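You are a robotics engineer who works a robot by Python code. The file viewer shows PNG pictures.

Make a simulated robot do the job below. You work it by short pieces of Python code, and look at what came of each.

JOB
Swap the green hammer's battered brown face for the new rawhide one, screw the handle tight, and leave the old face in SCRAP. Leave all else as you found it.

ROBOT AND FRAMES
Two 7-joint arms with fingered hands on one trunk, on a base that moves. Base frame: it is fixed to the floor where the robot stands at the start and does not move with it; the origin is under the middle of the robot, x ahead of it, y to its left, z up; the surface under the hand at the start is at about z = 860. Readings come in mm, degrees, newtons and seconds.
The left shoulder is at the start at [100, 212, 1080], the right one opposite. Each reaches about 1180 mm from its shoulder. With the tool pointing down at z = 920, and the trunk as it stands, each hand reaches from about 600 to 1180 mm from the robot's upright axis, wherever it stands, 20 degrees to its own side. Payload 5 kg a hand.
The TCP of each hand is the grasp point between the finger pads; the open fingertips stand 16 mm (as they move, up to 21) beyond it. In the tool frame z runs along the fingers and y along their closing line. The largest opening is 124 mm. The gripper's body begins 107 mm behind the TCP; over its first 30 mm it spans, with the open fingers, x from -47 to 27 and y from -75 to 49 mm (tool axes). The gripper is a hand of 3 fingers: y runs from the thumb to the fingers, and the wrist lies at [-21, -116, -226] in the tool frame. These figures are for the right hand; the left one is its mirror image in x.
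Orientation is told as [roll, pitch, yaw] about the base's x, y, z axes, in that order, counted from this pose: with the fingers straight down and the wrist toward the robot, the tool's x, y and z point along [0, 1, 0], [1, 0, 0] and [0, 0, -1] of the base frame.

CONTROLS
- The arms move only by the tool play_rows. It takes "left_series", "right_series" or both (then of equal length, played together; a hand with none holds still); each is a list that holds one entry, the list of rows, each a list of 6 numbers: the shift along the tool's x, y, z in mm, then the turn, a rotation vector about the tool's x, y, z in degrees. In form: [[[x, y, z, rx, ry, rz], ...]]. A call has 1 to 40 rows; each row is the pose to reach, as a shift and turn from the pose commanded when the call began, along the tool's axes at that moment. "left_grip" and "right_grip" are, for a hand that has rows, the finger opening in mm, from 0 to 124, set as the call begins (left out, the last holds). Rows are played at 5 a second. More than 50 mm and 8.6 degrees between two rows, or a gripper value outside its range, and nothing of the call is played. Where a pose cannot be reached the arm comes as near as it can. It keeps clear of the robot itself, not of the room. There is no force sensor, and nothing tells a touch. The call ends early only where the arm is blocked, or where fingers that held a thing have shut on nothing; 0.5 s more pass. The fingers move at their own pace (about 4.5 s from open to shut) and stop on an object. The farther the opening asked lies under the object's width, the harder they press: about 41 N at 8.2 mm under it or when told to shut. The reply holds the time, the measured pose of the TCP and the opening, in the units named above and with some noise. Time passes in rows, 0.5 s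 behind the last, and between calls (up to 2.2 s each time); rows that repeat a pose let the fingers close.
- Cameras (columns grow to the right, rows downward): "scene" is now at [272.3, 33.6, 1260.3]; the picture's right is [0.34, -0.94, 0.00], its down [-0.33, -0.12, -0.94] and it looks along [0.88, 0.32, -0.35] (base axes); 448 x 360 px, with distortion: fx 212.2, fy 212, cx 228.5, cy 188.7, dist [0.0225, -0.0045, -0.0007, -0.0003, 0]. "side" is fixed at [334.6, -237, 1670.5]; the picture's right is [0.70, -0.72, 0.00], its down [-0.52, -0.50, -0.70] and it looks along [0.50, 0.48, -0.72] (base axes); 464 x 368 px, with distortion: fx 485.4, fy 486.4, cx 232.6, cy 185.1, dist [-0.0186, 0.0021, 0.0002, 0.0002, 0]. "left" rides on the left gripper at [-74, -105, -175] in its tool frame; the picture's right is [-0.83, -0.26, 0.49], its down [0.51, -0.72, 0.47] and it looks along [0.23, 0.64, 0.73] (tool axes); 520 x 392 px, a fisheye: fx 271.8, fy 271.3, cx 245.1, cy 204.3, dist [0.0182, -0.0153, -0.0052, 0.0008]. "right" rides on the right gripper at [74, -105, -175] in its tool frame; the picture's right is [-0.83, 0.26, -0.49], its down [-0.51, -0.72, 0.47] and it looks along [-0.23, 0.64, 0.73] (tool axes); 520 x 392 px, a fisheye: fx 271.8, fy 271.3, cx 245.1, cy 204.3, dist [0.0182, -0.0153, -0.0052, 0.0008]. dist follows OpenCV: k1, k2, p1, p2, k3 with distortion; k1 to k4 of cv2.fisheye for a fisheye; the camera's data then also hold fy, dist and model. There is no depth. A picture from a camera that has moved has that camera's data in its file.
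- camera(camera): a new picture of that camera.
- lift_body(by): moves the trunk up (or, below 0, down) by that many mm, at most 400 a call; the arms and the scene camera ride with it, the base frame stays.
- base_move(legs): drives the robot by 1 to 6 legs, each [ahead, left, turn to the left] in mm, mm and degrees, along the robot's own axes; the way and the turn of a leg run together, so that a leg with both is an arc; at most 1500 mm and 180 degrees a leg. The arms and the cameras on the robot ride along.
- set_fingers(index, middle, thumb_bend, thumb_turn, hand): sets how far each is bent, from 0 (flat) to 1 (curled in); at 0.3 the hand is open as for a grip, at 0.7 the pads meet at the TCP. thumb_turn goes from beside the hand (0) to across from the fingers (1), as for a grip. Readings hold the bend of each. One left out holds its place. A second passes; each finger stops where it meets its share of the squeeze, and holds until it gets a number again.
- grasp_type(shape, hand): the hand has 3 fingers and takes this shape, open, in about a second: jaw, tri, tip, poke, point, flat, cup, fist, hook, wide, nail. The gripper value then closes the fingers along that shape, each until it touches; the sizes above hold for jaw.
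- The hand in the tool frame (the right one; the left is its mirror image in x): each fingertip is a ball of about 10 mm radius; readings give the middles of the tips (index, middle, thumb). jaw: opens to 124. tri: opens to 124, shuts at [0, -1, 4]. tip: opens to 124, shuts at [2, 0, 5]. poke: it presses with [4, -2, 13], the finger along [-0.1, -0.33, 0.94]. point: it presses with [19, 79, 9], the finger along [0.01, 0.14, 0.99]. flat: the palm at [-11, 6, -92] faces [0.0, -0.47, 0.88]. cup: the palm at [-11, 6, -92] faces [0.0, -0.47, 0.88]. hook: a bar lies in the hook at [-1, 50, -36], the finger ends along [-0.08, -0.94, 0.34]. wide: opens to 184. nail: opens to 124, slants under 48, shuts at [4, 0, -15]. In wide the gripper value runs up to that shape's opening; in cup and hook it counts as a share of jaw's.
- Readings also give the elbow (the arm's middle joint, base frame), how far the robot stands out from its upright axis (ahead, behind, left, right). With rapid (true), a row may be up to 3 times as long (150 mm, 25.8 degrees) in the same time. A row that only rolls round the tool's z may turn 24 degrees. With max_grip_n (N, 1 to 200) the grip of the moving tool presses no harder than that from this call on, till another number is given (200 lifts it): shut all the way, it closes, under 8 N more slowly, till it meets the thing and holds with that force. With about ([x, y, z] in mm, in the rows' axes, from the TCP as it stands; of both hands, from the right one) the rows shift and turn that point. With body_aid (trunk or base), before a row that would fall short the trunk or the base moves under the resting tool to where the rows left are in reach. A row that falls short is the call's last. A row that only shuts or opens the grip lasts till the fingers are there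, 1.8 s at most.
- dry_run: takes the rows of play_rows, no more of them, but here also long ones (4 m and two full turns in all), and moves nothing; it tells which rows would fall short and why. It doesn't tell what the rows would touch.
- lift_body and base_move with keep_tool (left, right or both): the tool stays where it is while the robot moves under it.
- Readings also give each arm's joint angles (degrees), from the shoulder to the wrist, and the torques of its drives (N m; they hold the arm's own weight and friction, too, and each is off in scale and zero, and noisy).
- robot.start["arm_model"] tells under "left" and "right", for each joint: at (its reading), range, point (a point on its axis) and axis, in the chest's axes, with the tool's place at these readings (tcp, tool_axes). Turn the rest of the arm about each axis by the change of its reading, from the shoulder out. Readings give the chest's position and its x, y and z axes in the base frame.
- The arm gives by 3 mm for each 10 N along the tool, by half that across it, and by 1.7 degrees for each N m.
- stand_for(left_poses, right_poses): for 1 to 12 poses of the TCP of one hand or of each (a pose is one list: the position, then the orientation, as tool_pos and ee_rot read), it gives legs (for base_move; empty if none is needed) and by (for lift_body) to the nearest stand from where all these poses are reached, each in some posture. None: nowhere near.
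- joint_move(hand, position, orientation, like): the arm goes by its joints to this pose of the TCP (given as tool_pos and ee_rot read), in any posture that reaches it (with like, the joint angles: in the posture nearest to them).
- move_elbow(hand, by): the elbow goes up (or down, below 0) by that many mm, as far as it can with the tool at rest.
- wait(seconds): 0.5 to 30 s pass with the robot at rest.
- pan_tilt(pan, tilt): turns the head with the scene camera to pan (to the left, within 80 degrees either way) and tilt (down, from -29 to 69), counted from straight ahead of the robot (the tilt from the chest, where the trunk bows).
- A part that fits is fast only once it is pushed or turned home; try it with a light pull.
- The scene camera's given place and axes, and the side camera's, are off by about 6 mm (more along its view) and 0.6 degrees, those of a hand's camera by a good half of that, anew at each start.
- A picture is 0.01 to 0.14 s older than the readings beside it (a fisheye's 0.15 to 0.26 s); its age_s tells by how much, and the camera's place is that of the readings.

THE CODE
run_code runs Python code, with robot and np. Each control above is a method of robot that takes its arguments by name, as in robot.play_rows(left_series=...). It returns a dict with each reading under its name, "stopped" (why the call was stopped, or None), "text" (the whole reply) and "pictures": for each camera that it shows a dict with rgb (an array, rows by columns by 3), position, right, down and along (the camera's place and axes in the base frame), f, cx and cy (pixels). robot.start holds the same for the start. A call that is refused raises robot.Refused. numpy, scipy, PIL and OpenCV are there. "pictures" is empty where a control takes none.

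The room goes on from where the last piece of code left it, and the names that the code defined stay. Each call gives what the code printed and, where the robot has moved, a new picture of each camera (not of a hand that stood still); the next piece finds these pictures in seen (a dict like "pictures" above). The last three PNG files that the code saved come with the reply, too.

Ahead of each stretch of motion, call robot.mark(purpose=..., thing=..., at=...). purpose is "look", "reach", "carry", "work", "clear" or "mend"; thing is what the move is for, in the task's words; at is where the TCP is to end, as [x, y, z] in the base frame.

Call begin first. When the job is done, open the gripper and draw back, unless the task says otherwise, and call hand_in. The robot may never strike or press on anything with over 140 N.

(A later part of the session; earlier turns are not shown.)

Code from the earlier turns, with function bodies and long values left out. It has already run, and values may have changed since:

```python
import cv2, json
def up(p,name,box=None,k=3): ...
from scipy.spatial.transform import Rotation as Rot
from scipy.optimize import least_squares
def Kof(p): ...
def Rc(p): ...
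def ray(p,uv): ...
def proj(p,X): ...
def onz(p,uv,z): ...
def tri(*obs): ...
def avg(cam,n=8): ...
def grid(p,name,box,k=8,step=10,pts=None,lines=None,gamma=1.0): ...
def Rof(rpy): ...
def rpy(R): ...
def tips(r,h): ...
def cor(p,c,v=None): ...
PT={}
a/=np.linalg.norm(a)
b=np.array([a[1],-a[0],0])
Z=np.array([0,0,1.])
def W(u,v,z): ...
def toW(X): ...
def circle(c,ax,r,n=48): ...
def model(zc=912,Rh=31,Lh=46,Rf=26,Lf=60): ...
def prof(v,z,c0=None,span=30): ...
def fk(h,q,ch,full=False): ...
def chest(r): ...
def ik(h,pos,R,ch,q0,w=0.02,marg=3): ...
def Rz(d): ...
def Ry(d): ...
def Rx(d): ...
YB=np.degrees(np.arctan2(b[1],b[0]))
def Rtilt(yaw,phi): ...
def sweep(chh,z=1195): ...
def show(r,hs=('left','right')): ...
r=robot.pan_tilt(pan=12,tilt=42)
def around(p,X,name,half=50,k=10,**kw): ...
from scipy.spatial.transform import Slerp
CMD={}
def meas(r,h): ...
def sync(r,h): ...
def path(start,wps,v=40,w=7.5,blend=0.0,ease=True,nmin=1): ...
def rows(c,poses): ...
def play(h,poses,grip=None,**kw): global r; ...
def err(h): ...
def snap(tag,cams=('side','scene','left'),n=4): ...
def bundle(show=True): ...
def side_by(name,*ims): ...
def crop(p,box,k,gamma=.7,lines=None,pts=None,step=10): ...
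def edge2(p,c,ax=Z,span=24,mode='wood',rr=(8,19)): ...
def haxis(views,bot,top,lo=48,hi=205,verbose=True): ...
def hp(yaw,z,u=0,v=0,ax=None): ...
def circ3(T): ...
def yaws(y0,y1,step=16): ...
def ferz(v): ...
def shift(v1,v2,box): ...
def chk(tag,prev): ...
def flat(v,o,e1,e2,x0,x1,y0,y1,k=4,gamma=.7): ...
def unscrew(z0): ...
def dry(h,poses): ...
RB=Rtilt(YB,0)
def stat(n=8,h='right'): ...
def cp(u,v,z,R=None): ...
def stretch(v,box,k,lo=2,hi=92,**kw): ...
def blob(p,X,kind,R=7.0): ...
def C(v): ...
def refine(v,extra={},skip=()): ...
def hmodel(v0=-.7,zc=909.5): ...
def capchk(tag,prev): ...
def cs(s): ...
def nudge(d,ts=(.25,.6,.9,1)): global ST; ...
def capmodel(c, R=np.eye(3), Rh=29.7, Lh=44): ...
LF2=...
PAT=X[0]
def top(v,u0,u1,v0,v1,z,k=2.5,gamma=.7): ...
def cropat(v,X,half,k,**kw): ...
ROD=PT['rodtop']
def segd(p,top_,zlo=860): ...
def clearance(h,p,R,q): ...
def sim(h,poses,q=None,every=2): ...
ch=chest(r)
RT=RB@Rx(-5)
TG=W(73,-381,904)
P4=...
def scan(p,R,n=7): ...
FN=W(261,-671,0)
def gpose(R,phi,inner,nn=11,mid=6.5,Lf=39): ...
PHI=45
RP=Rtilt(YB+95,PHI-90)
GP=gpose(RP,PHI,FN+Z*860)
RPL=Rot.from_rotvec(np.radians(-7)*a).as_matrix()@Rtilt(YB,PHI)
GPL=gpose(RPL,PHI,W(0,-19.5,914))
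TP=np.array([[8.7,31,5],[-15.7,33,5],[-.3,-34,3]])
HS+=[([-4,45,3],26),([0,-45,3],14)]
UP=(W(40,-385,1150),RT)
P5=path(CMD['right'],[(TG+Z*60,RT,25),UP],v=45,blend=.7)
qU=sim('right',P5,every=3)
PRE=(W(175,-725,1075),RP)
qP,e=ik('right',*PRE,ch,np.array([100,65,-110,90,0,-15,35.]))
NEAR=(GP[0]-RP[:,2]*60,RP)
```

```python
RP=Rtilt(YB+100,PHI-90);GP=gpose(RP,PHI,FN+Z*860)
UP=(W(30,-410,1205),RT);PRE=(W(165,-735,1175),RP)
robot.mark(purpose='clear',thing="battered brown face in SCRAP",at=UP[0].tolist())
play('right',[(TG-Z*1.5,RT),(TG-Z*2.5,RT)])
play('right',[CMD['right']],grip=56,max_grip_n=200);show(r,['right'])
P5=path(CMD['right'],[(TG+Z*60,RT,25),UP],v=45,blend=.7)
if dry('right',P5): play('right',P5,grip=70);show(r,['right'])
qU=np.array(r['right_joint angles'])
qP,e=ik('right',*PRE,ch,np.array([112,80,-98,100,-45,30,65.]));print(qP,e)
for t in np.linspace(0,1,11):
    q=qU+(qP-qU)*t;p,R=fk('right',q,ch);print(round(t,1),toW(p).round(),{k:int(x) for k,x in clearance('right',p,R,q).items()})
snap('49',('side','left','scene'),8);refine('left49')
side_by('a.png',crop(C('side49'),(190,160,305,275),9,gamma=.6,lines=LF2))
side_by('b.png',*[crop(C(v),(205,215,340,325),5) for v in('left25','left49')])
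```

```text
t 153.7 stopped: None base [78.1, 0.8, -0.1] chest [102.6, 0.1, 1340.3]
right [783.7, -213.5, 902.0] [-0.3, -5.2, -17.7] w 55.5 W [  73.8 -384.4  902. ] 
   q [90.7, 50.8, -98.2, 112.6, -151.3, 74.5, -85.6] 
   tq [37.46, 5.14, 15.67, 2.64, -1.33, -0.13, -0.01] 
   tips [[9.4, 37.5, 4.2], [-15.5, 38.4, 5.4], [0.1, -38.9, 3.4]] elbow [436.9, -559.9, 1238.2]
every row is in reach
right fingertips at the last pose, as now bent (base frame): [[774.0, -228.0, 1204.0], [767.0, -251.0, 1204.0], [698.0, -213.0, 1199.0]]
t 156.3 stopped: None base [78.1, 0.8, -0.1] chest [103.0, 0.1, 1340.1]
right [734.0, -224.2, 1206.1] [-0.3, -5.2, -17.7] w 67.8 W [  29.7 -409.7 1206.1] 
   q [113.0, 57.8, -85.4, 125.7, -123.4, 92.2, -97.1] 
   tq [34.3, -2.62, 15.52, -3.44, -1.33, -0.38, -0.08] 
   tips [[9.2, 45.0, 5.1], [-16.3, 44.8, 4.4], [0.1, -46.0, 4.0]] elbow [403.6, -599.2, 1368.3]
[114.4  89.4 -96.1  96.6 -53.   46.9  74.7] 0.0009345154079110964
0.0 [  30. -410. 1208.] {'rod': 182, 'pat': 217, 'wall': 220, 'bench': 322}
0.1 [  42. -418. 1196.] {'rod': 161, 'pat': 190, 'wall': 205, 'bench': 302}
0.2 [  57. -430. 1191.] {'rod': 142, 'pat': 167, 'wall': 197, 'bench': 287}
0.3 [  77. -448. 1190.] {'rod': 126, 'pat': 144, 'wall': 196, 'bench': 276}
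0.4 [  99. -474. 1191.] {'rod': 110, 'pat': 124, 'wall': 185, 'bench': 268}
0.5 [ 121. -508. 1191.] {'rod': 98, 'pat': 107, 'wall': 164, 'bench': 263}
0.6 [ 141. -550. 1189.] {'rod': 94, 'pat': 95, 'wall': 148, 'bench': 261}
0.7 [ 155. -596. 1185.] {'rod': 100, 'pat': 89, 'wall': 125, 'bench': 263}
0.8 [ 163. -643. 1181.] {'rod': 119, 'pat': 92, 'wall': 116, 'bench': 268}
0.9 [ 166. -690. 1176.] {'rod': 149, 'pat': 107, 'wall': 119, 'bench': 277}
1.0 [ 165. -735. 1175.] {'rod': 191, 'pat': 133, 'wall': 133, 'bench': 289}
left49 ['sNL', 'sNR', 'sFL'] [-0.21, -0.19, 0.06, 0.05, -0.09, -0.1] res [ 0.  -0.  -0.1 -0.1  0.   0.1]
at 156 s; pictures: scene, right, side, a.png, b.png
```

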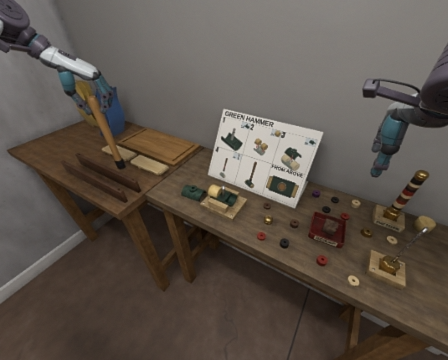

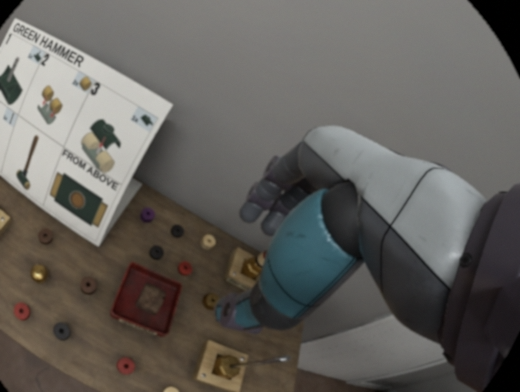

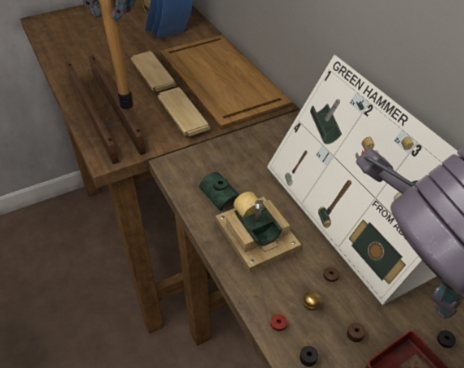

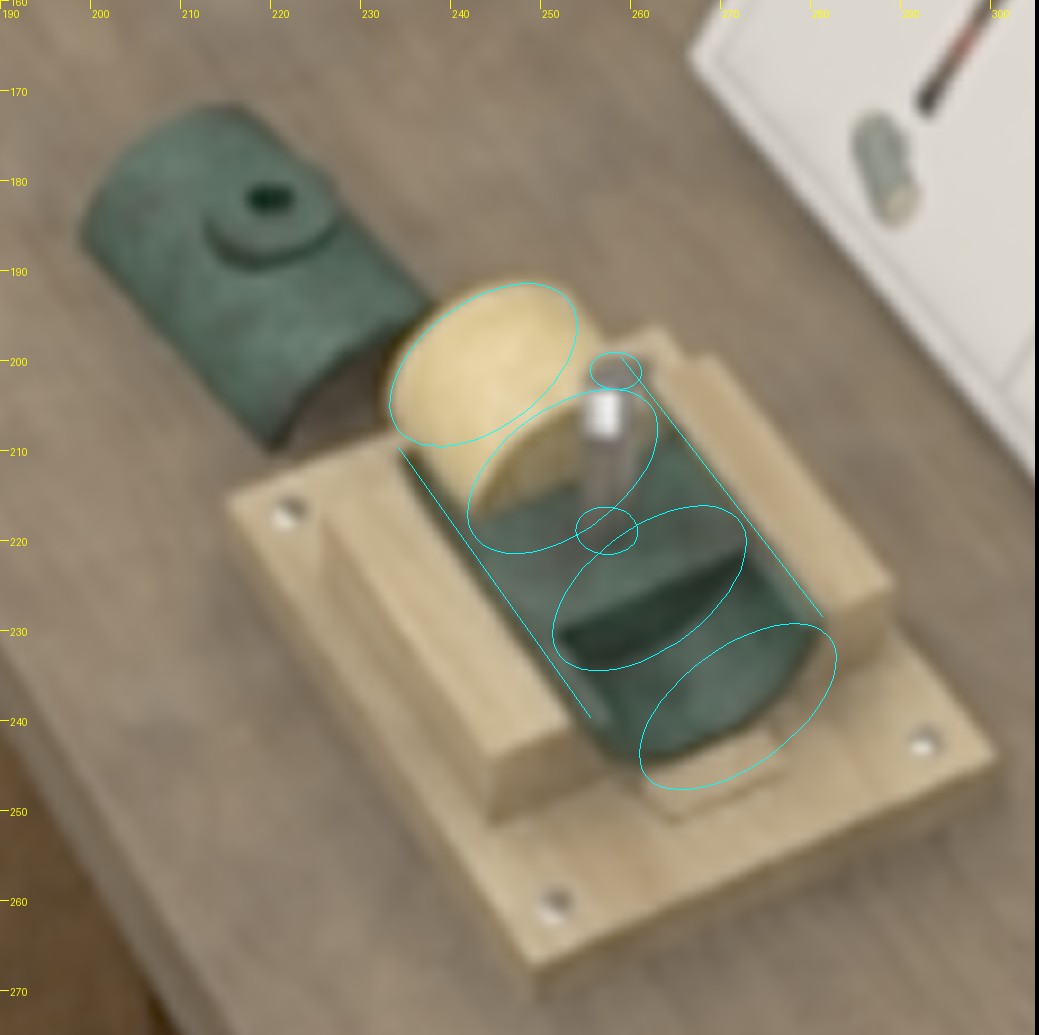

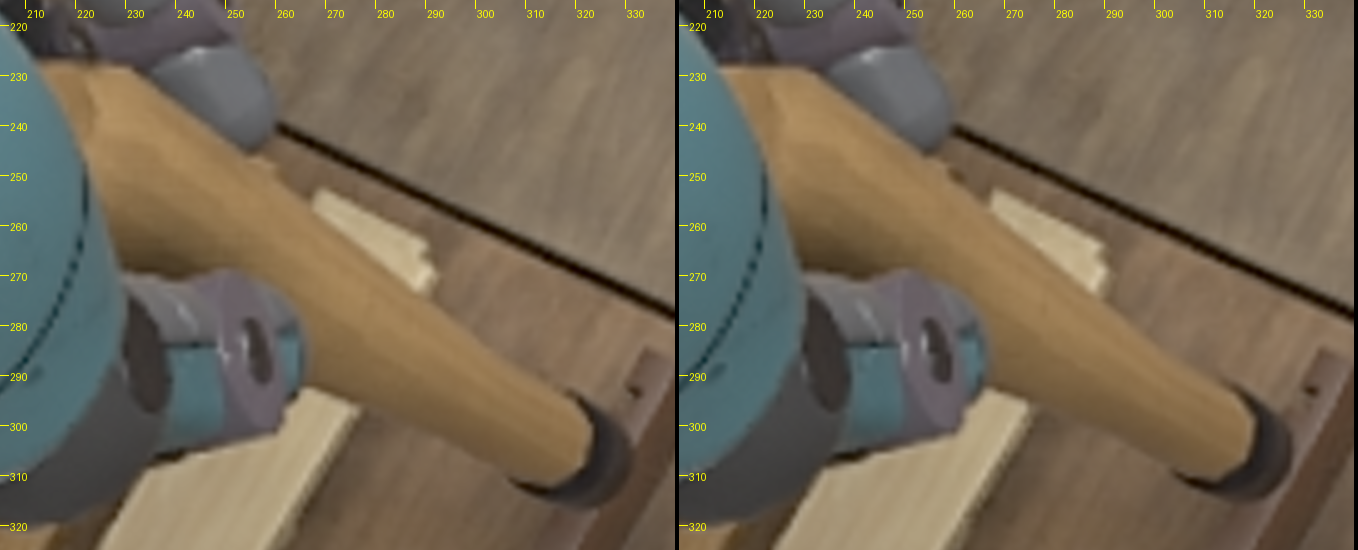

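```python
robot.mark(purpose='reach',thing="new rawhide face",at=GP[0].tolist())
r=robot.joint_move(hand='right',position=PRE[0].tolist(),orientation=rpy(RP).tolist(),like=qP.tolist());show(r,['right'])
CMD['right']=PRE;err('right');ch=chest(r)
NEAR=(GP[0]-RP[:,2]*70,RP)
P6=path(PRE,[(W(180,-700,1000),RP),NEAR+(25,)],v=42,blend=.8)
sim('right',P6+[GP],every=2);dry('right',P6+path(NEAR,[GP]))
```

```text
t 161.2 stopped: None base [78.1, 0.8, -0.1] chest [102.4, 0.1, 1340.6]
right [762.9, -575.5, 1175.2] [-45.1, 0.1, 82.4] w 67.8 W [ 164.3 -735.5 1175.2] 
   q [105.6, 89.3, -87.3, 96.5, -53.2, 47.0, 74.6] 
   tq [21.7, 0.34, 17.53, -1.63, 1.02, -1.13, 0.03] 
   tips [[9.2, 45.0, 5.1], [-16.3, 44.8, 4.4], [0.1, -46.0, 4.0]] elbow [160.2, -690.0, 1336.4]
right err [-0.8 -0.3  0.2] [-0.11, -0.09, 0.14]
0 [ 165. -734. 1172.] 0.0 [105  89 -88  96 -53  47  74] {'rod': 190, 'pat': 131, 'wall': 132, 'bench': 286}
2 [ 169. -725. 1124.] 0.0 [102  88 -90  96 -51  42  71] {'rod': 158, 'pat': 100, 'wall': 128, 'bench': 239}
4 [ 176. -710. 1048.] 0.0 [ 95  86 -92  95 -46  34  63] {'rod': 125, 'pat': 74, 'wall': 122, 'bench': 162}
6 [ 185. -695.  985.] 0.0 [ 88  82 -90  92 -41  30  56] {'rod': 121, 'pat': 56, 'wall': 112, 'bench': 99}
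8 [ 198. -684.  945.] 0.0 [ 81  78 -86  88 -39  28  52] {'rod': 125, 'pat': 40, 'wall': 100, 'bench': 59}
10 [ 201. -681.  934.] 0.0 [ 80  77 -86  87 -38  28  50] {'rod': 125, 'pat': 36, 'wall': 96, 'bench': 49}
11 [ 250. -672.  885.] 0.0 [ 77  69 -83  75 -34  30  43] {'rod': 161, 'pat': 17, 'wall': 48, 'bench': 0}
every row is in reach
right fingertips at the last pose, as now bent (base frame): [[867.0, -496.0, 875.0], [885.0, -499.0, 893.0], [860.0, -587.0, 882.0]]
at 161 s; pictures: scene, right, side
```

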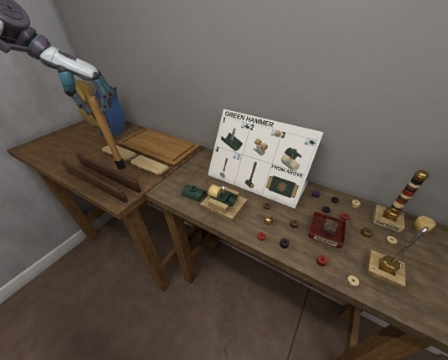

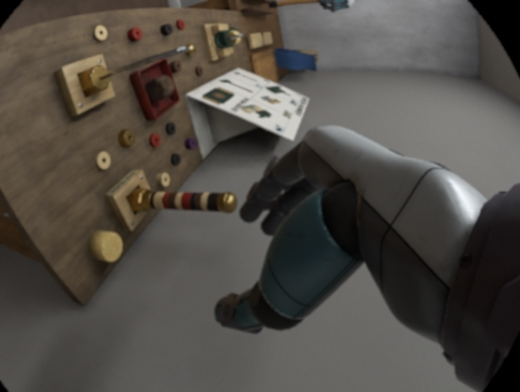

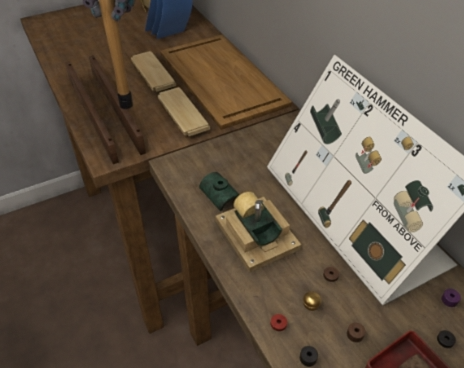

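```python
snap('50',('right',),6)
play('right',P6);show(r,['right']);err('right')
snap('51',('right',),8)
LN=[circle(FN+Z*z,Z,25) for z in (860,899)]
side_by('a.png',cropat('right50',FN+Z*880,30,11,lines=LN),cropat('right51',FN+Z*880,50,7,lines=LN))
```

```text
t 163.7 stopped: None base [78.1, 0.8, -0.1] chest [101.3, -1.2, 1340.9]
right [813.6, -534.9, 935.4] [-45.1, 0.0, 82.4] w 67.8 W [ 200.2 -681.4  935.4] 
   q [88.2, 77.3, -96.0, 87.3, -33.0, 26.8, 46.9] 
   tq [27.84, 10.96, 15.83, -0.36, 0.91, -0.52, -0.02] 
   tips [[9.2, 45.0, 5.1], [-16.3, 44.8, 4.4], [0.1, -46.0, 4.0]] elbow [253.0, -671.8, 1291.3]
right err [-1.2 -0.3  1. ] [-0.01, -0.1, 0.14]
at 164 s; pictures: scene, right, side, a.png
```

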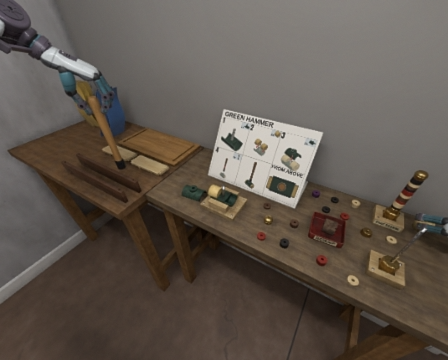

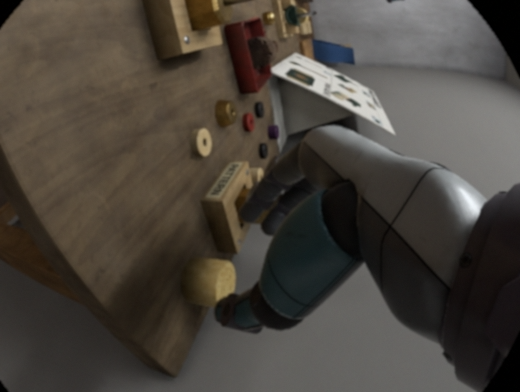

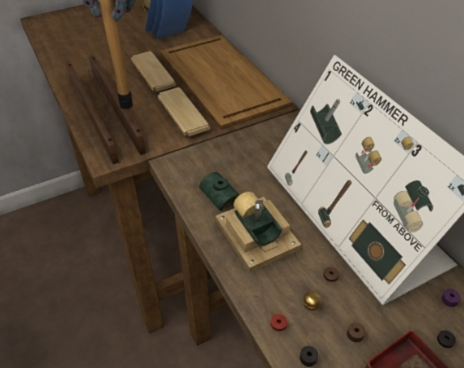

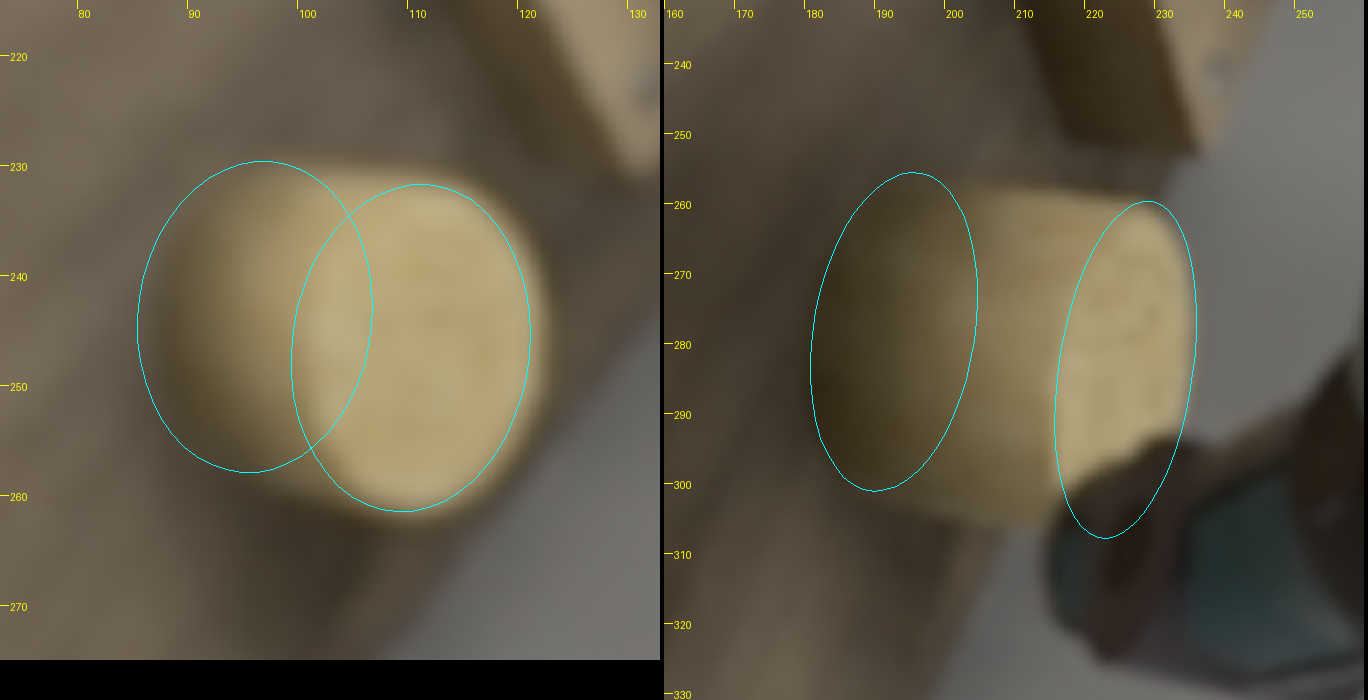

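```python
c50=proj(C('right50'),FN+Z*899)+[1.5,-.1];c51=proj(C('right51'),FN+Z*899)+[-.2,-.4]
X=tri((C('right50'),c50),(C('right51'),c51));print(toW(X[0]),X[1])
FN=X[0].copy();ztop=FN[2];FN[2]=0
LN=[circle(FN+Z*z,Z,25.2) for z in (ztop-38,ztop)]
side_by('a.png',cropat('right50',FN+Z*880,30,11,lines=LN,gamma=.5),cropat('right51',FN+Z*880,50,7,lines=LN,gamma=.5))
GP=gpose(RP,PHI,FN+Z*(ztop-38),Lf=38);print(toW(GP[0]),toW(GP[0]+TP@RP.T))
if X[1][0]<1.5 and 895<ztop<901:
    play('right',path(CMD['right'],[(GP[0]-RP[:,2]*18,RP,18),GP+(8,)]));show(r,['right']);err('right');print(toW(tips(r,'right')))
    snap('52',('right',),6);around(C('right52'),FN+Z*880,'b.png',70,7,lines=LN,pts=tips(r,'right'),gamma=.55)
```

```text
[ 265.3 -667.1  896.4] [0.3, 0.3]
[ 254.3 -668.3  882.3] [[ 246.4 -638.2  872.6]
 [ 263.  -633.2  889.9]
 [ 262.5 -701.3  880.4]]
t 165.8 stopped: None base [78.1, 0.8, -0.1] chest [102.0, 0.4, 1341.3]
right [868.7, -540.5, 881.9] [-45.1, -0.1, 82.6] w 69.1 W [ 254.4 -669.9  881.9] 
   q [84.0, 68.4, -94.2, 74.1, -25.0, 29.5, 37.7] 
   tq [32.42, 11.03, 15.13, 0.65, 1.04, -0.12, 0.01] 
   tips [[8.3, 44.6, 4.9], [-15.5, 43.8, 5.1], [0.1, -46.0, 4.0]] elbow [315.3, -644.3, 1253.3]
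right err [-0.4 -1.6 -0.4] [0.09, -0.11, 0.34]
[[ 244.  -626.5  872.6]
 [ 260.9 -624.3  889.4]
 [ 265.4 -714.7  878.9]]
at 166 s; pictures: scene, right, side, a.png, b.png
```

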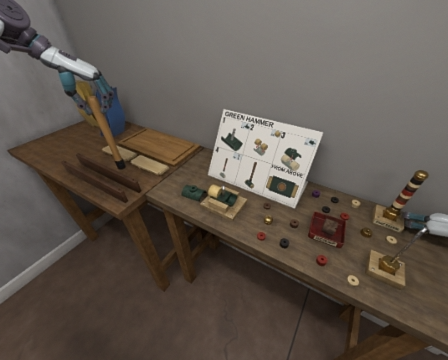

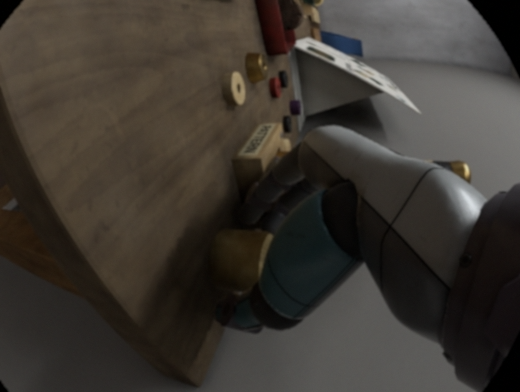

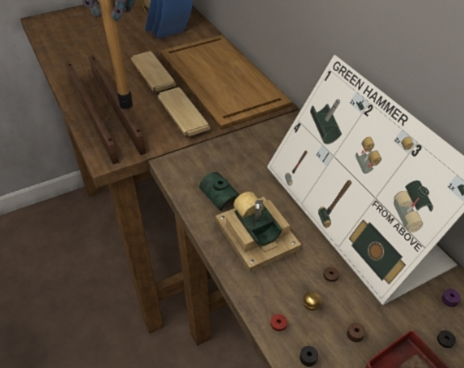

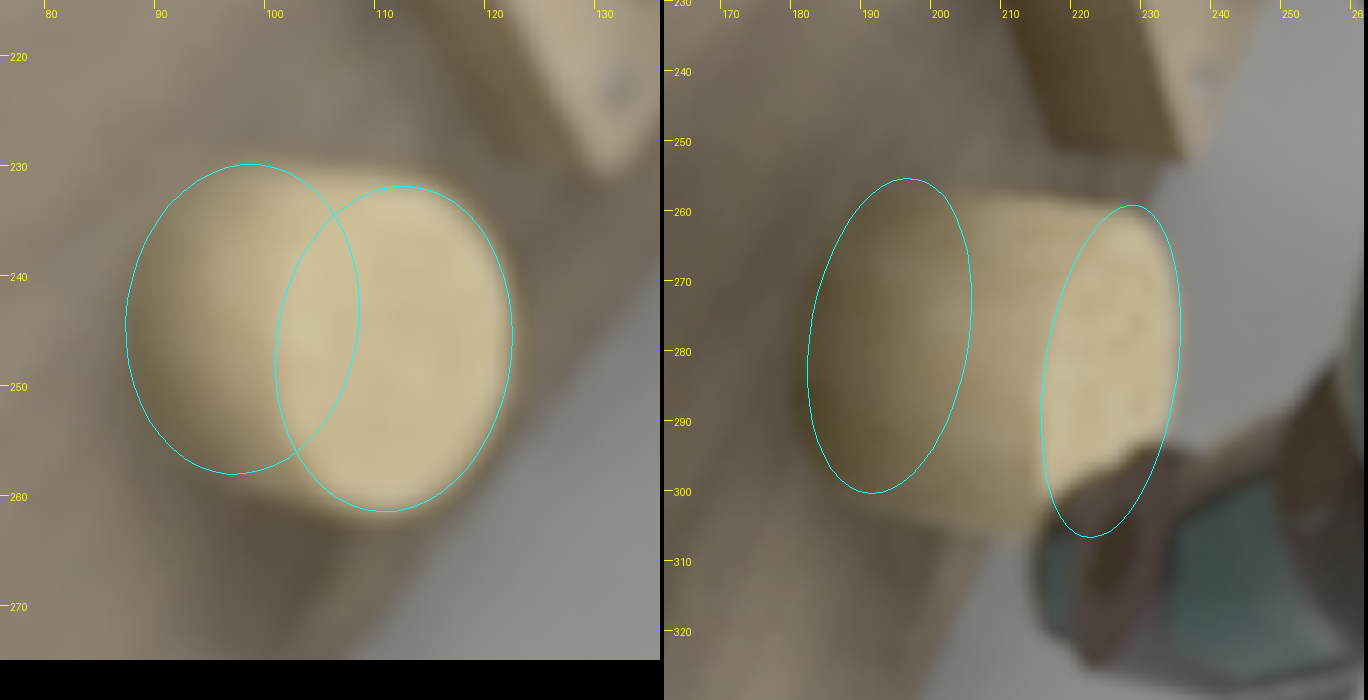

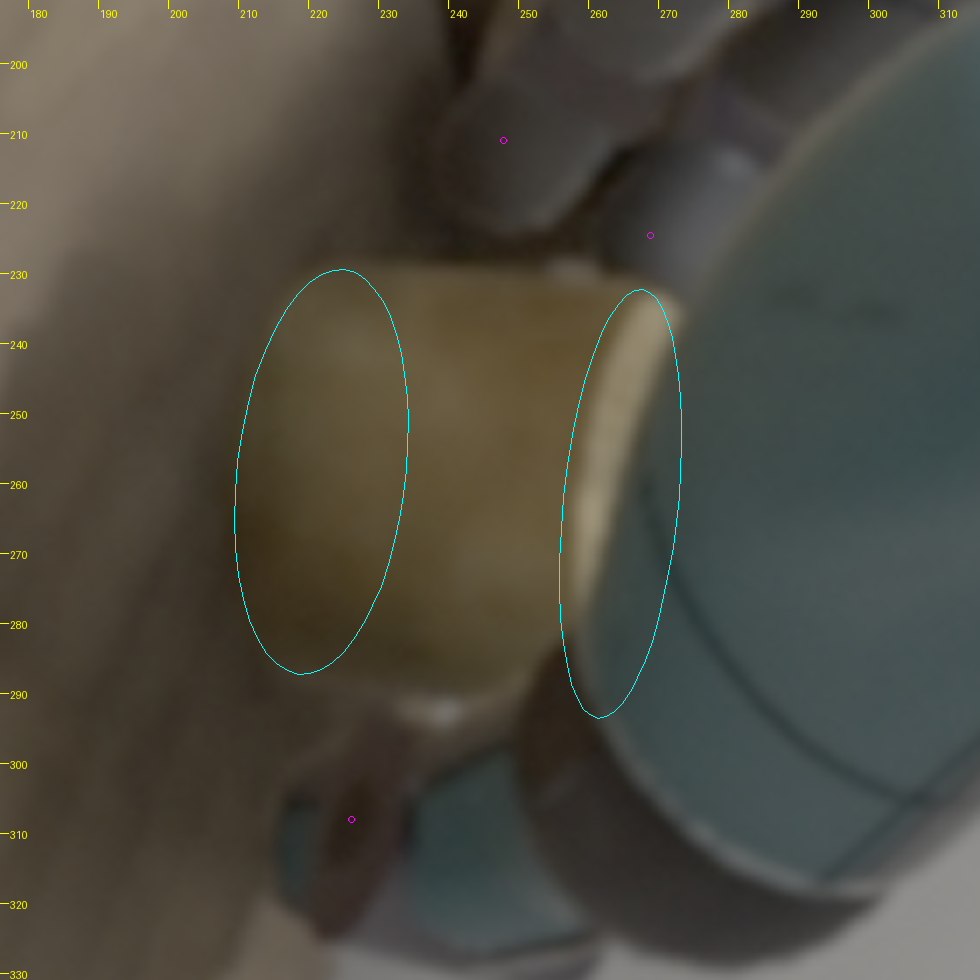

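```python
GQ=(GP[0]+Z*1.5-b*1.0,RP)
play('right',[GQ],grip=60)
play('right',[GQ],grip=34,max_grip_n=16);show(r,['right']);err('right')
snap('53',('right',),5);r53=r
robot.mark(purpose='carry',thing="new rawhide face to its seat",at=GPL[0].tolist())
play('right',[(GQ[0]+Z*d-b*d*.2,RP) for d in(0,.5,3,9,17,22)]);show(r,['right']);err('right')
snap('54',('right',),6)
side_by('a.png',*[crop(C(v),(190,195,300,330),6,gamma=.5) for v in('right53','right54')])
```

```text
t 167.9 stopped: None base [78.1, 0.8, -0.1] chest [101.9, -0.0, 1340.8]
right [867.9, -539.0, 884.8] [-45.0, 0.0, 82.3] w 41.6 W [ 253.2 -668.8  884.8] 
   q [84.3, 68.6, -94.6, 74.7, -25.4, 29.0, 38.4] 
   tq [32.71, 13.99, 15.31, -1.01, 0.87, -0.25, -0.03] 
   tips [[7.9, 32.6, 5.2], [-16.2, 31.8, 5.1], [0.9, -30.9, 3.6]] elbow [314.7, -643.7, 1254.8]
right err [-0.3 -0.4  1. ] [-0.0, 0.0, 0.04]
t 169.4 stopped: None base [78.1, 0.8, -0.1] chest [102.0, -0.0, 1340.8]
right [864.9, -537.2, 906.6] [-45.0, 0.1, 82.3] w 41.3 W [ 249.8 -668.   906.6] 
   q [87.0, 70.2, -95.8, 77.2, -28.0, 28.9, 41.9] 
   tq [32.82, 11.88, 16.13, -1.21, 0.97, -0.28, -0.06] 
   tips [[7.9, 32.6, 5.2], [-16.2, 31.8, 5.1], [0.9, -30.9, 3.6]] elbow [304.0, -653.7, 1267.1]
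right err [0.9 0.  0.8] [-0.1, 0.01, 0.04]
at 169 s; pictures: scene, right, side, a.png
```

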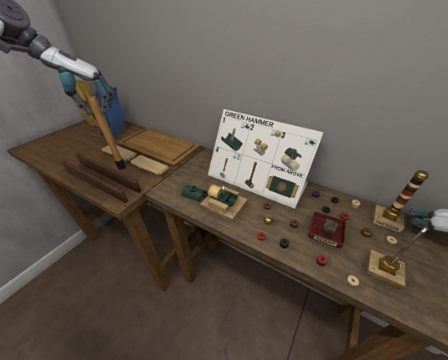

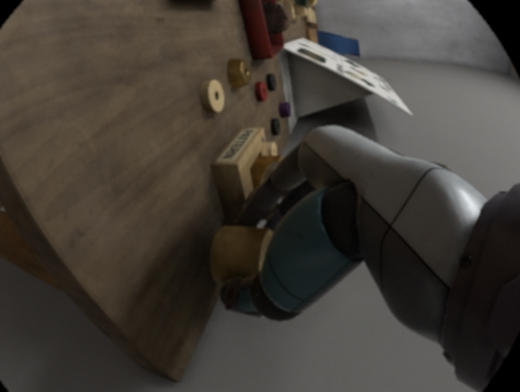

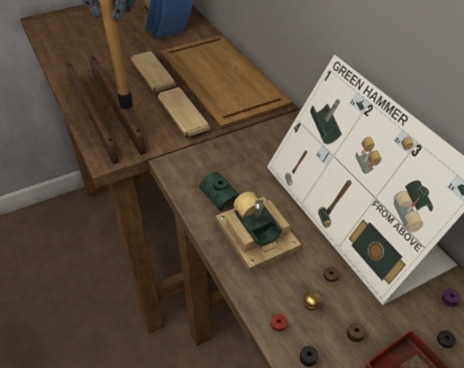

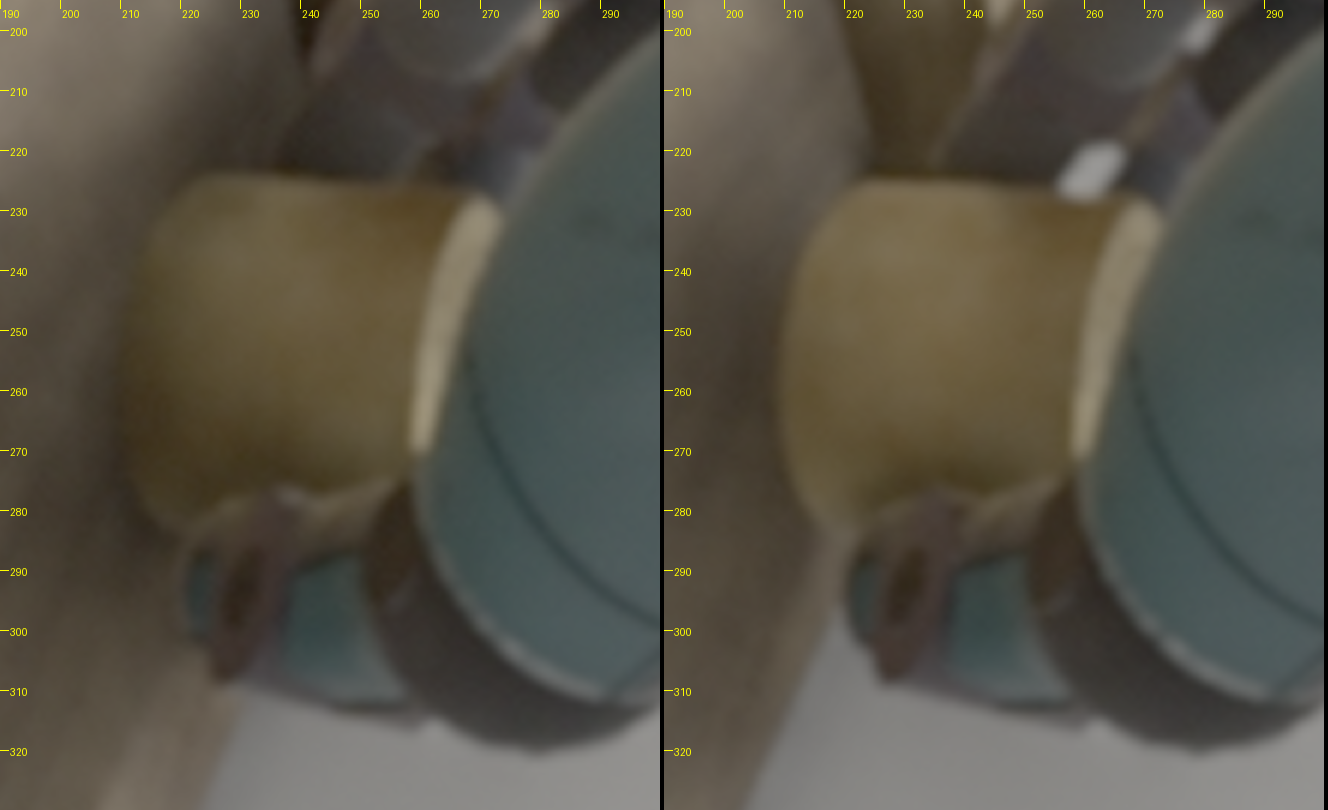

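```python
sl=Slerp([0,1],Rot.from_matrix([RP,RPL]));Rs=lambda t:sl(t).as_matrix()
PP=(GPL[0]+Z*62-a*6,RPL)
P7=path(CMD['right'],[(W(215,-690,970),RP,30),(W(150,-715,1120),Rs(.15)),(W(110,-600,1175),Rs(.38)),(W(70,-400,1165),Rs(.65)),(W(5,-110,1040),RPL),PP+(22,)],v=45,w=8,blend=1)
ch=chest(r);q=sim('right',P7+[GPL],every=2);okk=dry('right',P7+path(PP,[GPL]))
```

```text
0 [ 248. -669.  907.] 0.0 [ 87  70 -96  77 -28  29  42] {'rod': 157, 'pat': 13, 'wall': 49, 'bench': 21}
2 [ 236. -677.  931.] 0.0 [ 88  73 -95  81 -32  29  46] {'rod': 151, 'pat': 21, 'wall': 62, 'bench': 45}
4 [ 208. -692.  986.] 0.0 [ 91  79 -93  88 -39  31  57] {'rod': 140, 'pat': 42, 'wall': 89, 'bench': 102}
6 [ 175. -705. 1061.] 0.0 [ 94  85 -89  95 -46  34  74] {'rod': 135, 'pat': 67, 'wall': 118, 'bench': 179}
8 [ 145. -692. 1124.] 0.0 [ 97  89 -85 101 -52  36  95] {'rod': 148, 'pat': 88, 'wall': 141, 'bench': 237}
10 [ 122. -635. 1157.] 0.0 [ 99  89 -84 107 -63  33 124] {'rod': 138, 'pat': 98, 'wall': 156, 'bench': 265}
12 [ 103. -562. 1172.] 0.0 [101  86 -84 113 -80  29 158] {'rod': 95, 'pat': 120, 'wall': 168, 'bench': 276}
14 [  85. -477. 1169.] 30.5 [ 151   74 -144  114  -69   13  169] {'rod': 89, 'pat': 158, 'wall': 178, 'bench': 272}
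16 [  68. -393. 1157.] 60.8 [ 144   64 -144  113  -51    1  169] {'rod': 136, 'pat': 211, 'wall': 190, 'bench': 262}
18 [  51. -314. 1128.] 0.0 [ 136   56 -135  123   15  -29  119] {'rod': 150, 'pat': 251, 'wall': 204, 'bench': 235}
20 [  33. -235. 1094.] 0.0 [ 117   51 -117  122   16  -42  125] {'rod': 138, 'pat': 292, 'wall': 219, 'bench': 204}
22 [  16. -158. 1060.] 0.0 [ 105   43 -108  119   14  -51  134] {'rod': 131, 'pat': 294, 'wall': 234, 'bench': 175}
24 [   5.  -99. 1029.] 0.0 [  99   36 -104  114   12  -56  141] {'rod': 134, 'pat': 303, 'wall': 245, 'bench': 143}
26 [   1.  -67. 1001.] 0.0 [  96   31 -104  110   10  -57  142] {'rod': 121, 'pat': 295, 'wall': 248, 'bench': 115}
28 [ -0. -51. 988.] 0.0 [  95   29 -104  108    9  -57  143] {'rod': 115, 'pat': 286, 'wall': 250, 'bench': 102}
30 [ -1. -44. 925.] 0.0 [  90   27 -105  103    3  -55  145] {'rod': 85, 'pat': 275, 'wall': 250, 'bench': 39}
right hand would fall short: row 20, 21, 22, 23, 24, 25, 26, 27, 28, 29, 30, 31, 32, 33, 34 (row 20: joint 5, 7 at its end (1 is at the shoulder); short by 12.0 mm and 2.0 degrees; another posture of the arm reaches the last pose; with body_aid the robot looks for a place from which the rows are in reach)
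right fingertips at the last pose, as now bent (base frame): [[850.0, 132.0, 931.0], [846.0, 115.0, 914.0], [788.0, 145.0, 919.0]]
at 169 s; pictures: scene, side
```

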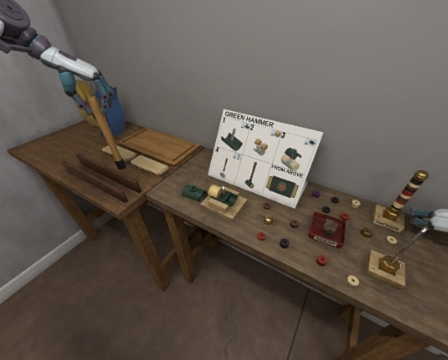

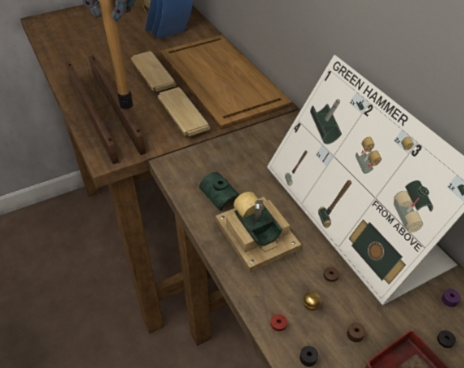

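```python
HI=(W(140,-705,1135),Rs(.12))
P7=path(CMD['right'],[(W(215,-690,970),RP,30),HI],v=45,w=8,blend=.8)
q1=sim('right',P7,every=3)
E7=(W(3,-80,1040),RPL)
for j3 in(-80,-95):
    q2,e=ik('right',*E7,ch,np.array([85 if j3==-80 else 95,33,j3,112,15,-58,125.]));print(q2,e,toW(fk('right',q2,ch,True)[2][3]))
    for t in np.linspace(0,1,11):
        q=q1+(q2-q1)*t;p,R=fk('right',q,ch);print(round(t,1),toW(p).round(),{k:int(x) for k,x in clearance('right',p,R,q).items()})
```

```text
0 [ 248. -669.  908.] 0.0 [ 87  70 -96  78 -28  29  42] {'rod': 157, 'pat': 13, 'wall': 50, 'bench': 22}
3 [ 217. -687.  967.] 0.0 [ 91  77 -95  86 -36  30  52] {'rod': 142, 'pat': 35, 'wall': 81, 'bench': 82}
6 [ 165. -700. 1080.] 0.0 [ 96  87 -88  97 -49  35  77] {'rod': 129, 'pat': 70, 'wall': 129, 'bench': 199}
9 [ 140. -705. 1135.] 0.0 [ 97  90 -84 101 -52  39  88] {'rod': 149, 'pat': 105, 'wall': 151, 'bench': 251}
[ 81.3  34.2 -81.8 113.5  14.1 -61.1 122.3] 0.00018093926309996504 [-124.2 -697.5 1164. ]
0.0 [ 140. -705. 1135.] {'rod': 149, 'pat': 105, 'wall': 151, 'bench': 251}
0.1 [ 160. -612. 1146.] {'rod': 149, 'pat': 70, 'wall': 130, 'bench': 254}
0.2 [ 170. -527. 1156.] {'rod': 116, 'pat': 59, 'wall': 116, 'bench': 256}
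0.3 [ 174. -449. 1163.] {'rod': 84, 'pat': 94, 'wall': 108, 'bench': 257}
0.4 [ 172. -378. 1165.] {'rod': 93, 'pat': 146, 'wall': 105, 'bench': 255}
0.5 [ 164. -315. 1160.] {'rod': 72, 'pat': 170, 'wall': 107, 'bench': 249}
0.6 [ 149. -257. 1147.] {'rod': 55, 'pat': 196, 'wall': 115, 'bench': 238}
0.7 [ 127. -205. 1127.] {'rod': 53, 'pat': 217, 'wall': 131, 'bench': 223}
0.8 [  96. -157. 1101.] {'rod': 73, 'pat': 241, 'wall': 158, 'bench': 203}
0.9 [  55. -115. 1071.] {'rod': 94, 'pat': 275, 'wall': 196, 'bench': 181}
1.0 [   3.  -80. 1040.] {'rod': 100, 'pat': 301, 'wall': 246, 'bench': 154}
[ 89.3  34.6 -91.2 113.5  14.3 -59.3 130.2] 4.363108956221741e-05 [-107.2 -694.9 1213. ]
0.0 [ 140. -705. 1135.] {'rod': 149, 'pat': 105, 'wall': 151, 'bench': 251}
0.1 [ 158. -612. 1145.] {'rod': 147, 'pat': 70, 'wall': 131, 'bench': 252}
0.2 [ 168. -527. 1154.] {'rod': 117, 'pat': 60, 'wall': 118, 'bench': 254}
0.3 [ 170. -449. 1160.] {'rod': 88, 'pat': 96, 'wall': 111, 'bench': 254}
0.4 [ 167. -377. 1162.] {'rod': 95, 'pat': 148, 'wall': 109, 'bench': 253}
0.5 [ 158. -313. 1157.] {'rod': 76, 'pat': 171, 'wall': 111, 'bench': 247}
0.6 [ 143. -254. 1145.] {'rod': 63, 'pat': 197, 'wall': 120, 'bench': 238}
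0.7 [ 121. -201. 1126.] {'rod': 61, 'pat': 219, 'wall': 137, 'bench': 223}
0.8 [  91. -154. 1101.] {'rod': 81, 'pat': 242, 'wall': 163, 'bench': 205}
0.9 [  52. -113. 1072.] {'rod': 102, 'pat': 275, 'wall': 199, 'bench': 182}
1.0 [   3.  -80. 1040.] {'rod': 113, 'pat': 300, 'wall': 246, 'bench': 154}
at 169 s; pictures: none, as the robot has not moved
```

```python
HI=(W(120,-700,1145),Rs(.12))
P7=path(CMD['right'],[(W(215,-690,970),RP,30),HI],v=45,w=8,blend=.8)
E7=(W(0,-70,1035),RPL)
if dry('right',P7) and play('right',P7):
    q1=np.array(r['right_joint angles']);q2,e=ik('right',*E7,ch,np.array([95,33,-95,112,15,-58,125.]))
    cl=[clearance('right',*fk('right',q1+(q2-q1)*t,ch),q1+(q2-q1)*t) for t in np.linspace(0,1,21)];mc={k:min(c[k] for c in cl) for k in cl[0]};print(q1,mc,r['right_width'])
    if min(mc.values())>45 and r['right_width']>38:
        r=robot.joint_move(hand='right',position=E7[0].tolist(),orientation=rpy(RPL).tolist(),like=q2.tolist());show(r,['right']);CMD['right']=E7;err('right')
        if not r['stopped']:
            PP=(GPL[0]+Z*45-a*5,RPL);play('right',path(E7,[PP],v=22));show(r,['right']);err('right')
snap('55',('right','left','side','scene'),8)
```

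```text
every row is in reach
right fingertips at the last pose, as now bent (base frame): [[738.0, -495.0, 1141.0], [756.0, -503.0, 1156.0], [725.0, -558.0, 1137.0]]
[104.7  92.4 -90.6 105.  -54.4  38.5  90.8] {'rod': np.float64(67.96370071850339), 'pat': np.float64(82.19380895497378), 'wall': np.float64(121.99860507646824), 'bench': np.float64(149.57164441952068)} 41.3
Traceback (most recent call last):
  File "code80", line 8, in <module>
    r=robot.joint_move(hand='right',position=E7[0].tolist(),orientation=rpy(RPL).tolist(),like=q2.tolist());show(r,['right']);CMD['right']=E7;err('right')
Refused: it found no way there; nothing moved
at 172 s; pictures: scene, right, side
```

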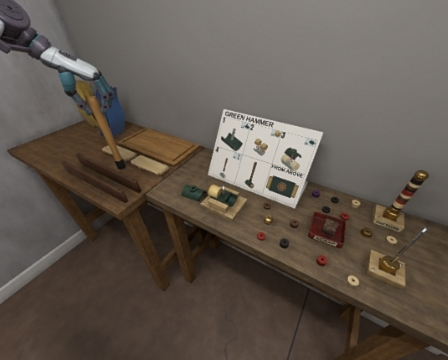

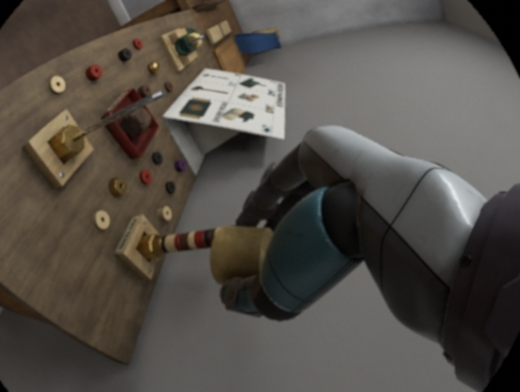

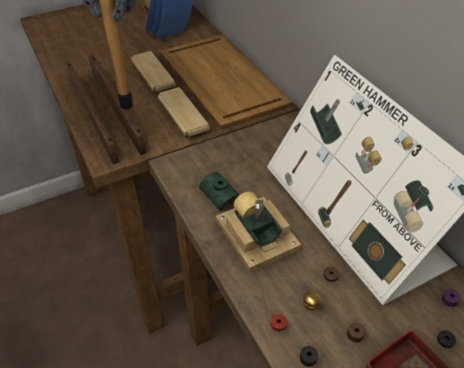

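```python
q1=np.array(r['right_joint angles']);ch=chest(r)
def jpath(q1,q2,start,end,n=20):
    f0=fk('right',q1,ch);f1=fk('right',q2,ch);out=[]
    d0=Rot.from_matrix(start[1]@f0[1].T).as_rotvec();d1=Rot.from_matrix(end[1]@f1[1].T).as_rotvec()
    for t in np.arange(1,n+1)/n:
        p,R=fk('right',q1+(q2-q1)*t,ch);R=Rot.from_matrix(R).as_matrix()
        out.append((p+(start[0]-f0[0])*(1-t)+(end[0]-f1[0])*t,Rot.from_rotvec(d0*(1-t)+d1*t).as_matrix()@R))
    out[-1]=end;return out
PP=(GPL[0]+Z*45-a*5,RPL)
P8=path(CMD['right'],jpath(q1,q2,CMD['right'],E7)+[PP+(22,)],v=40,w=7.5,blend=.6)
print(len(P8));q=sim('right',P8,every=2);okk=dry('right',P8+path(PP,[GPL]))
```

```text
25
0 [ 121. -695. 1146.] 0.0 [105  92 -91 105 -54  38  91] {'rod': 137, 'pat': 118, 'wall': 170, 'bench': 261}
2 [ 134. -636. 1154.] 0.0 [105  88 -92 106 -50  32  94] {'rod': 135, 'pat': 94, 'wall': 156, 'bench': 264}
4 [ 146. -563. 1163.] 0.0 [104  83 -93 106 -44  23  97] {'rod': 131, 'pat': 88, 'wall': 141, 'bench': 266}
6 [ 153. -489. 1171.] 0.0 [102  78 -93 107 -37  14 100] {'rod': 112, 'pat': 88, 'wall': 131, 'bench': 268}
8 [ 156. -415. 1175.] 0.0 [100  72 -92 108 -31   5 105] {'rod': 105, 'pat': 136, 'wall': 124, 'bench': 267}
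10 [ 152. -340. 1172.] 0.0 [ 98  66 -92 109 -25  -6 110] {'rod': 95, 'pat': 181, 'wall': 122, 'bench': 262}
12 [ 140. -269. 1159.] 0.0 [ 97  59 -93 110 -17 -17 115] {'rod': 79, 'pat': 197, 'wall': 126, 'bench': 250}
14 [ 120. -206. 1136.] 0.0 [ 95  52 -93 110  -9 -29 119] {'rod': 69, 'pat': 222, 'wall': 140, 'bench': 232}
16 [  86. -147. 1103.] 0.0 [ 93  45 -93 111   0 -40 124] {'rod': 87, 'pat': 246, 'wall': 167, 'bench': 206}
18 [  42. -100. 1065.] 0.0 [ 91  38 -92 112   8 -51 128] {'rod': 111, 'pat': 283, 'wall': 209, 'bench': 176}
20 [   2.  -68. 1026.] 0.0 [ 88  33 -92 112  12 -59 131] {'rod': 107, 'pat': 293, 'wall': 248, 'bench': 141}
22 [ -0. -54. 986.] 0.0 [ 85  31 -92 109   9 -58 132] {'rod': 90, 'pat': 286, 'wall': 250, 'bench': 100}
24 [ -1. -49. 970.] 0.0 [ 83  30 -92 107   7 -58 132] {'rod': 84, 'pat': 284, 'wall': 250, 'bench': 84}
every row is in reach
right fingertips at the last pose, as now bent (base frame): [[849.0, 132.0, 931.0], [846.0, 115.0, 914.0], [788.0, 145.0, 919.0]]
at 172 s; pictures: scene, side
```

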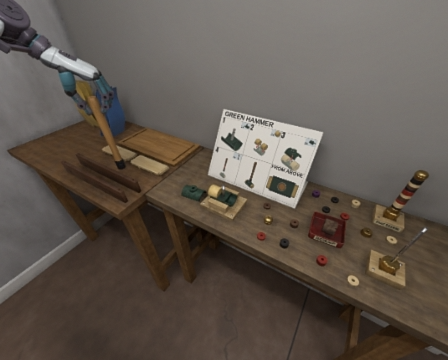

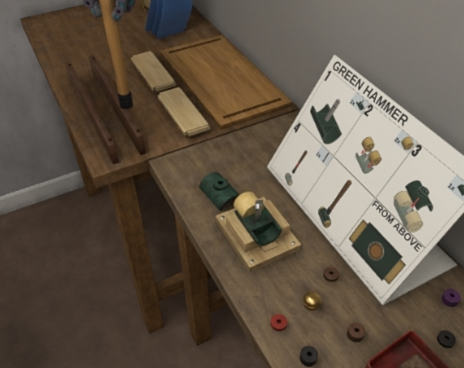

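```python
play('right',P8);show(r,['right']);err('right')
snap('55',('right','left','side','scene'),8)
for c in('right','left'): refine(c+'55',skip=['sFR'])
dT=np.array([np.cos(np.radians(PHI)),0,np.sin(np.radians(PHI))]);nT=np.array([-dT[2],0,dT[0]])
def facemodel(c,ax,Lf=38,rr=25.2): return [circle(c,ax,rr),circle(c-ax*Lf,ax,rr)]
p,R=meas(r,'right');LOC=dT*24.5+nT*6+np.array([0,.6,0])
LN=facemodel(p+R@LOC,R@dT)
side_by('a.png',crop(C('right55'),(120,180,300,345),6,gamma=.55,lines=LN+LF2[2:]))
side_by('b.png',crop(C('left55'),(322,72,380,162),11,gamma=.55,lines=LN+LF2[2:]),crop(C('side55'),(230,175,305,265),11,gamma=.55,lines=LN+LF2[2:]))
```

```text
t 177.5 stopped: None base [78.1, 0.8, -0.1] chest [101.7, 0.3, 1340.2]
right [814.8, 128.6, 971.1] [44.9, -7.2, -17.7] w 41.1 W [ -0.8 -49.1 971.1] 
   q [84.3, 29.9, -92.9, 107.3, 7.2, -57.6, 132.9] 
   tq [41.25, 1.19, 16.98, 4.55, -1.75, 0.32, -0.13] 
   tips [[8.0, 31.5, 4.9], [-16.2, 31.8, 5.1], [0.9, -30.9, 3.6]] elbow [519.6, -419.5, 1171.3]
right err [-0.1  0.4  1.1] [-0.16, -0.16, 0.03]
right55 ['sNL', 'sNR'] [-0.46, 0.02, 1.33, 0.06, -0.03, -0.1] res [ 0.3  0.2 -0.3 -0.2]
left55 ['sNL', 'sNR', 'sFL'] [-0.39, -0.18, 0.14, 0.05, -0.18, -0.01] res [-0.  -0.1  0.   0.1 -0.1 -0.1]
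at 178 s; pictures: scene, right, side, a.png, b.png
```

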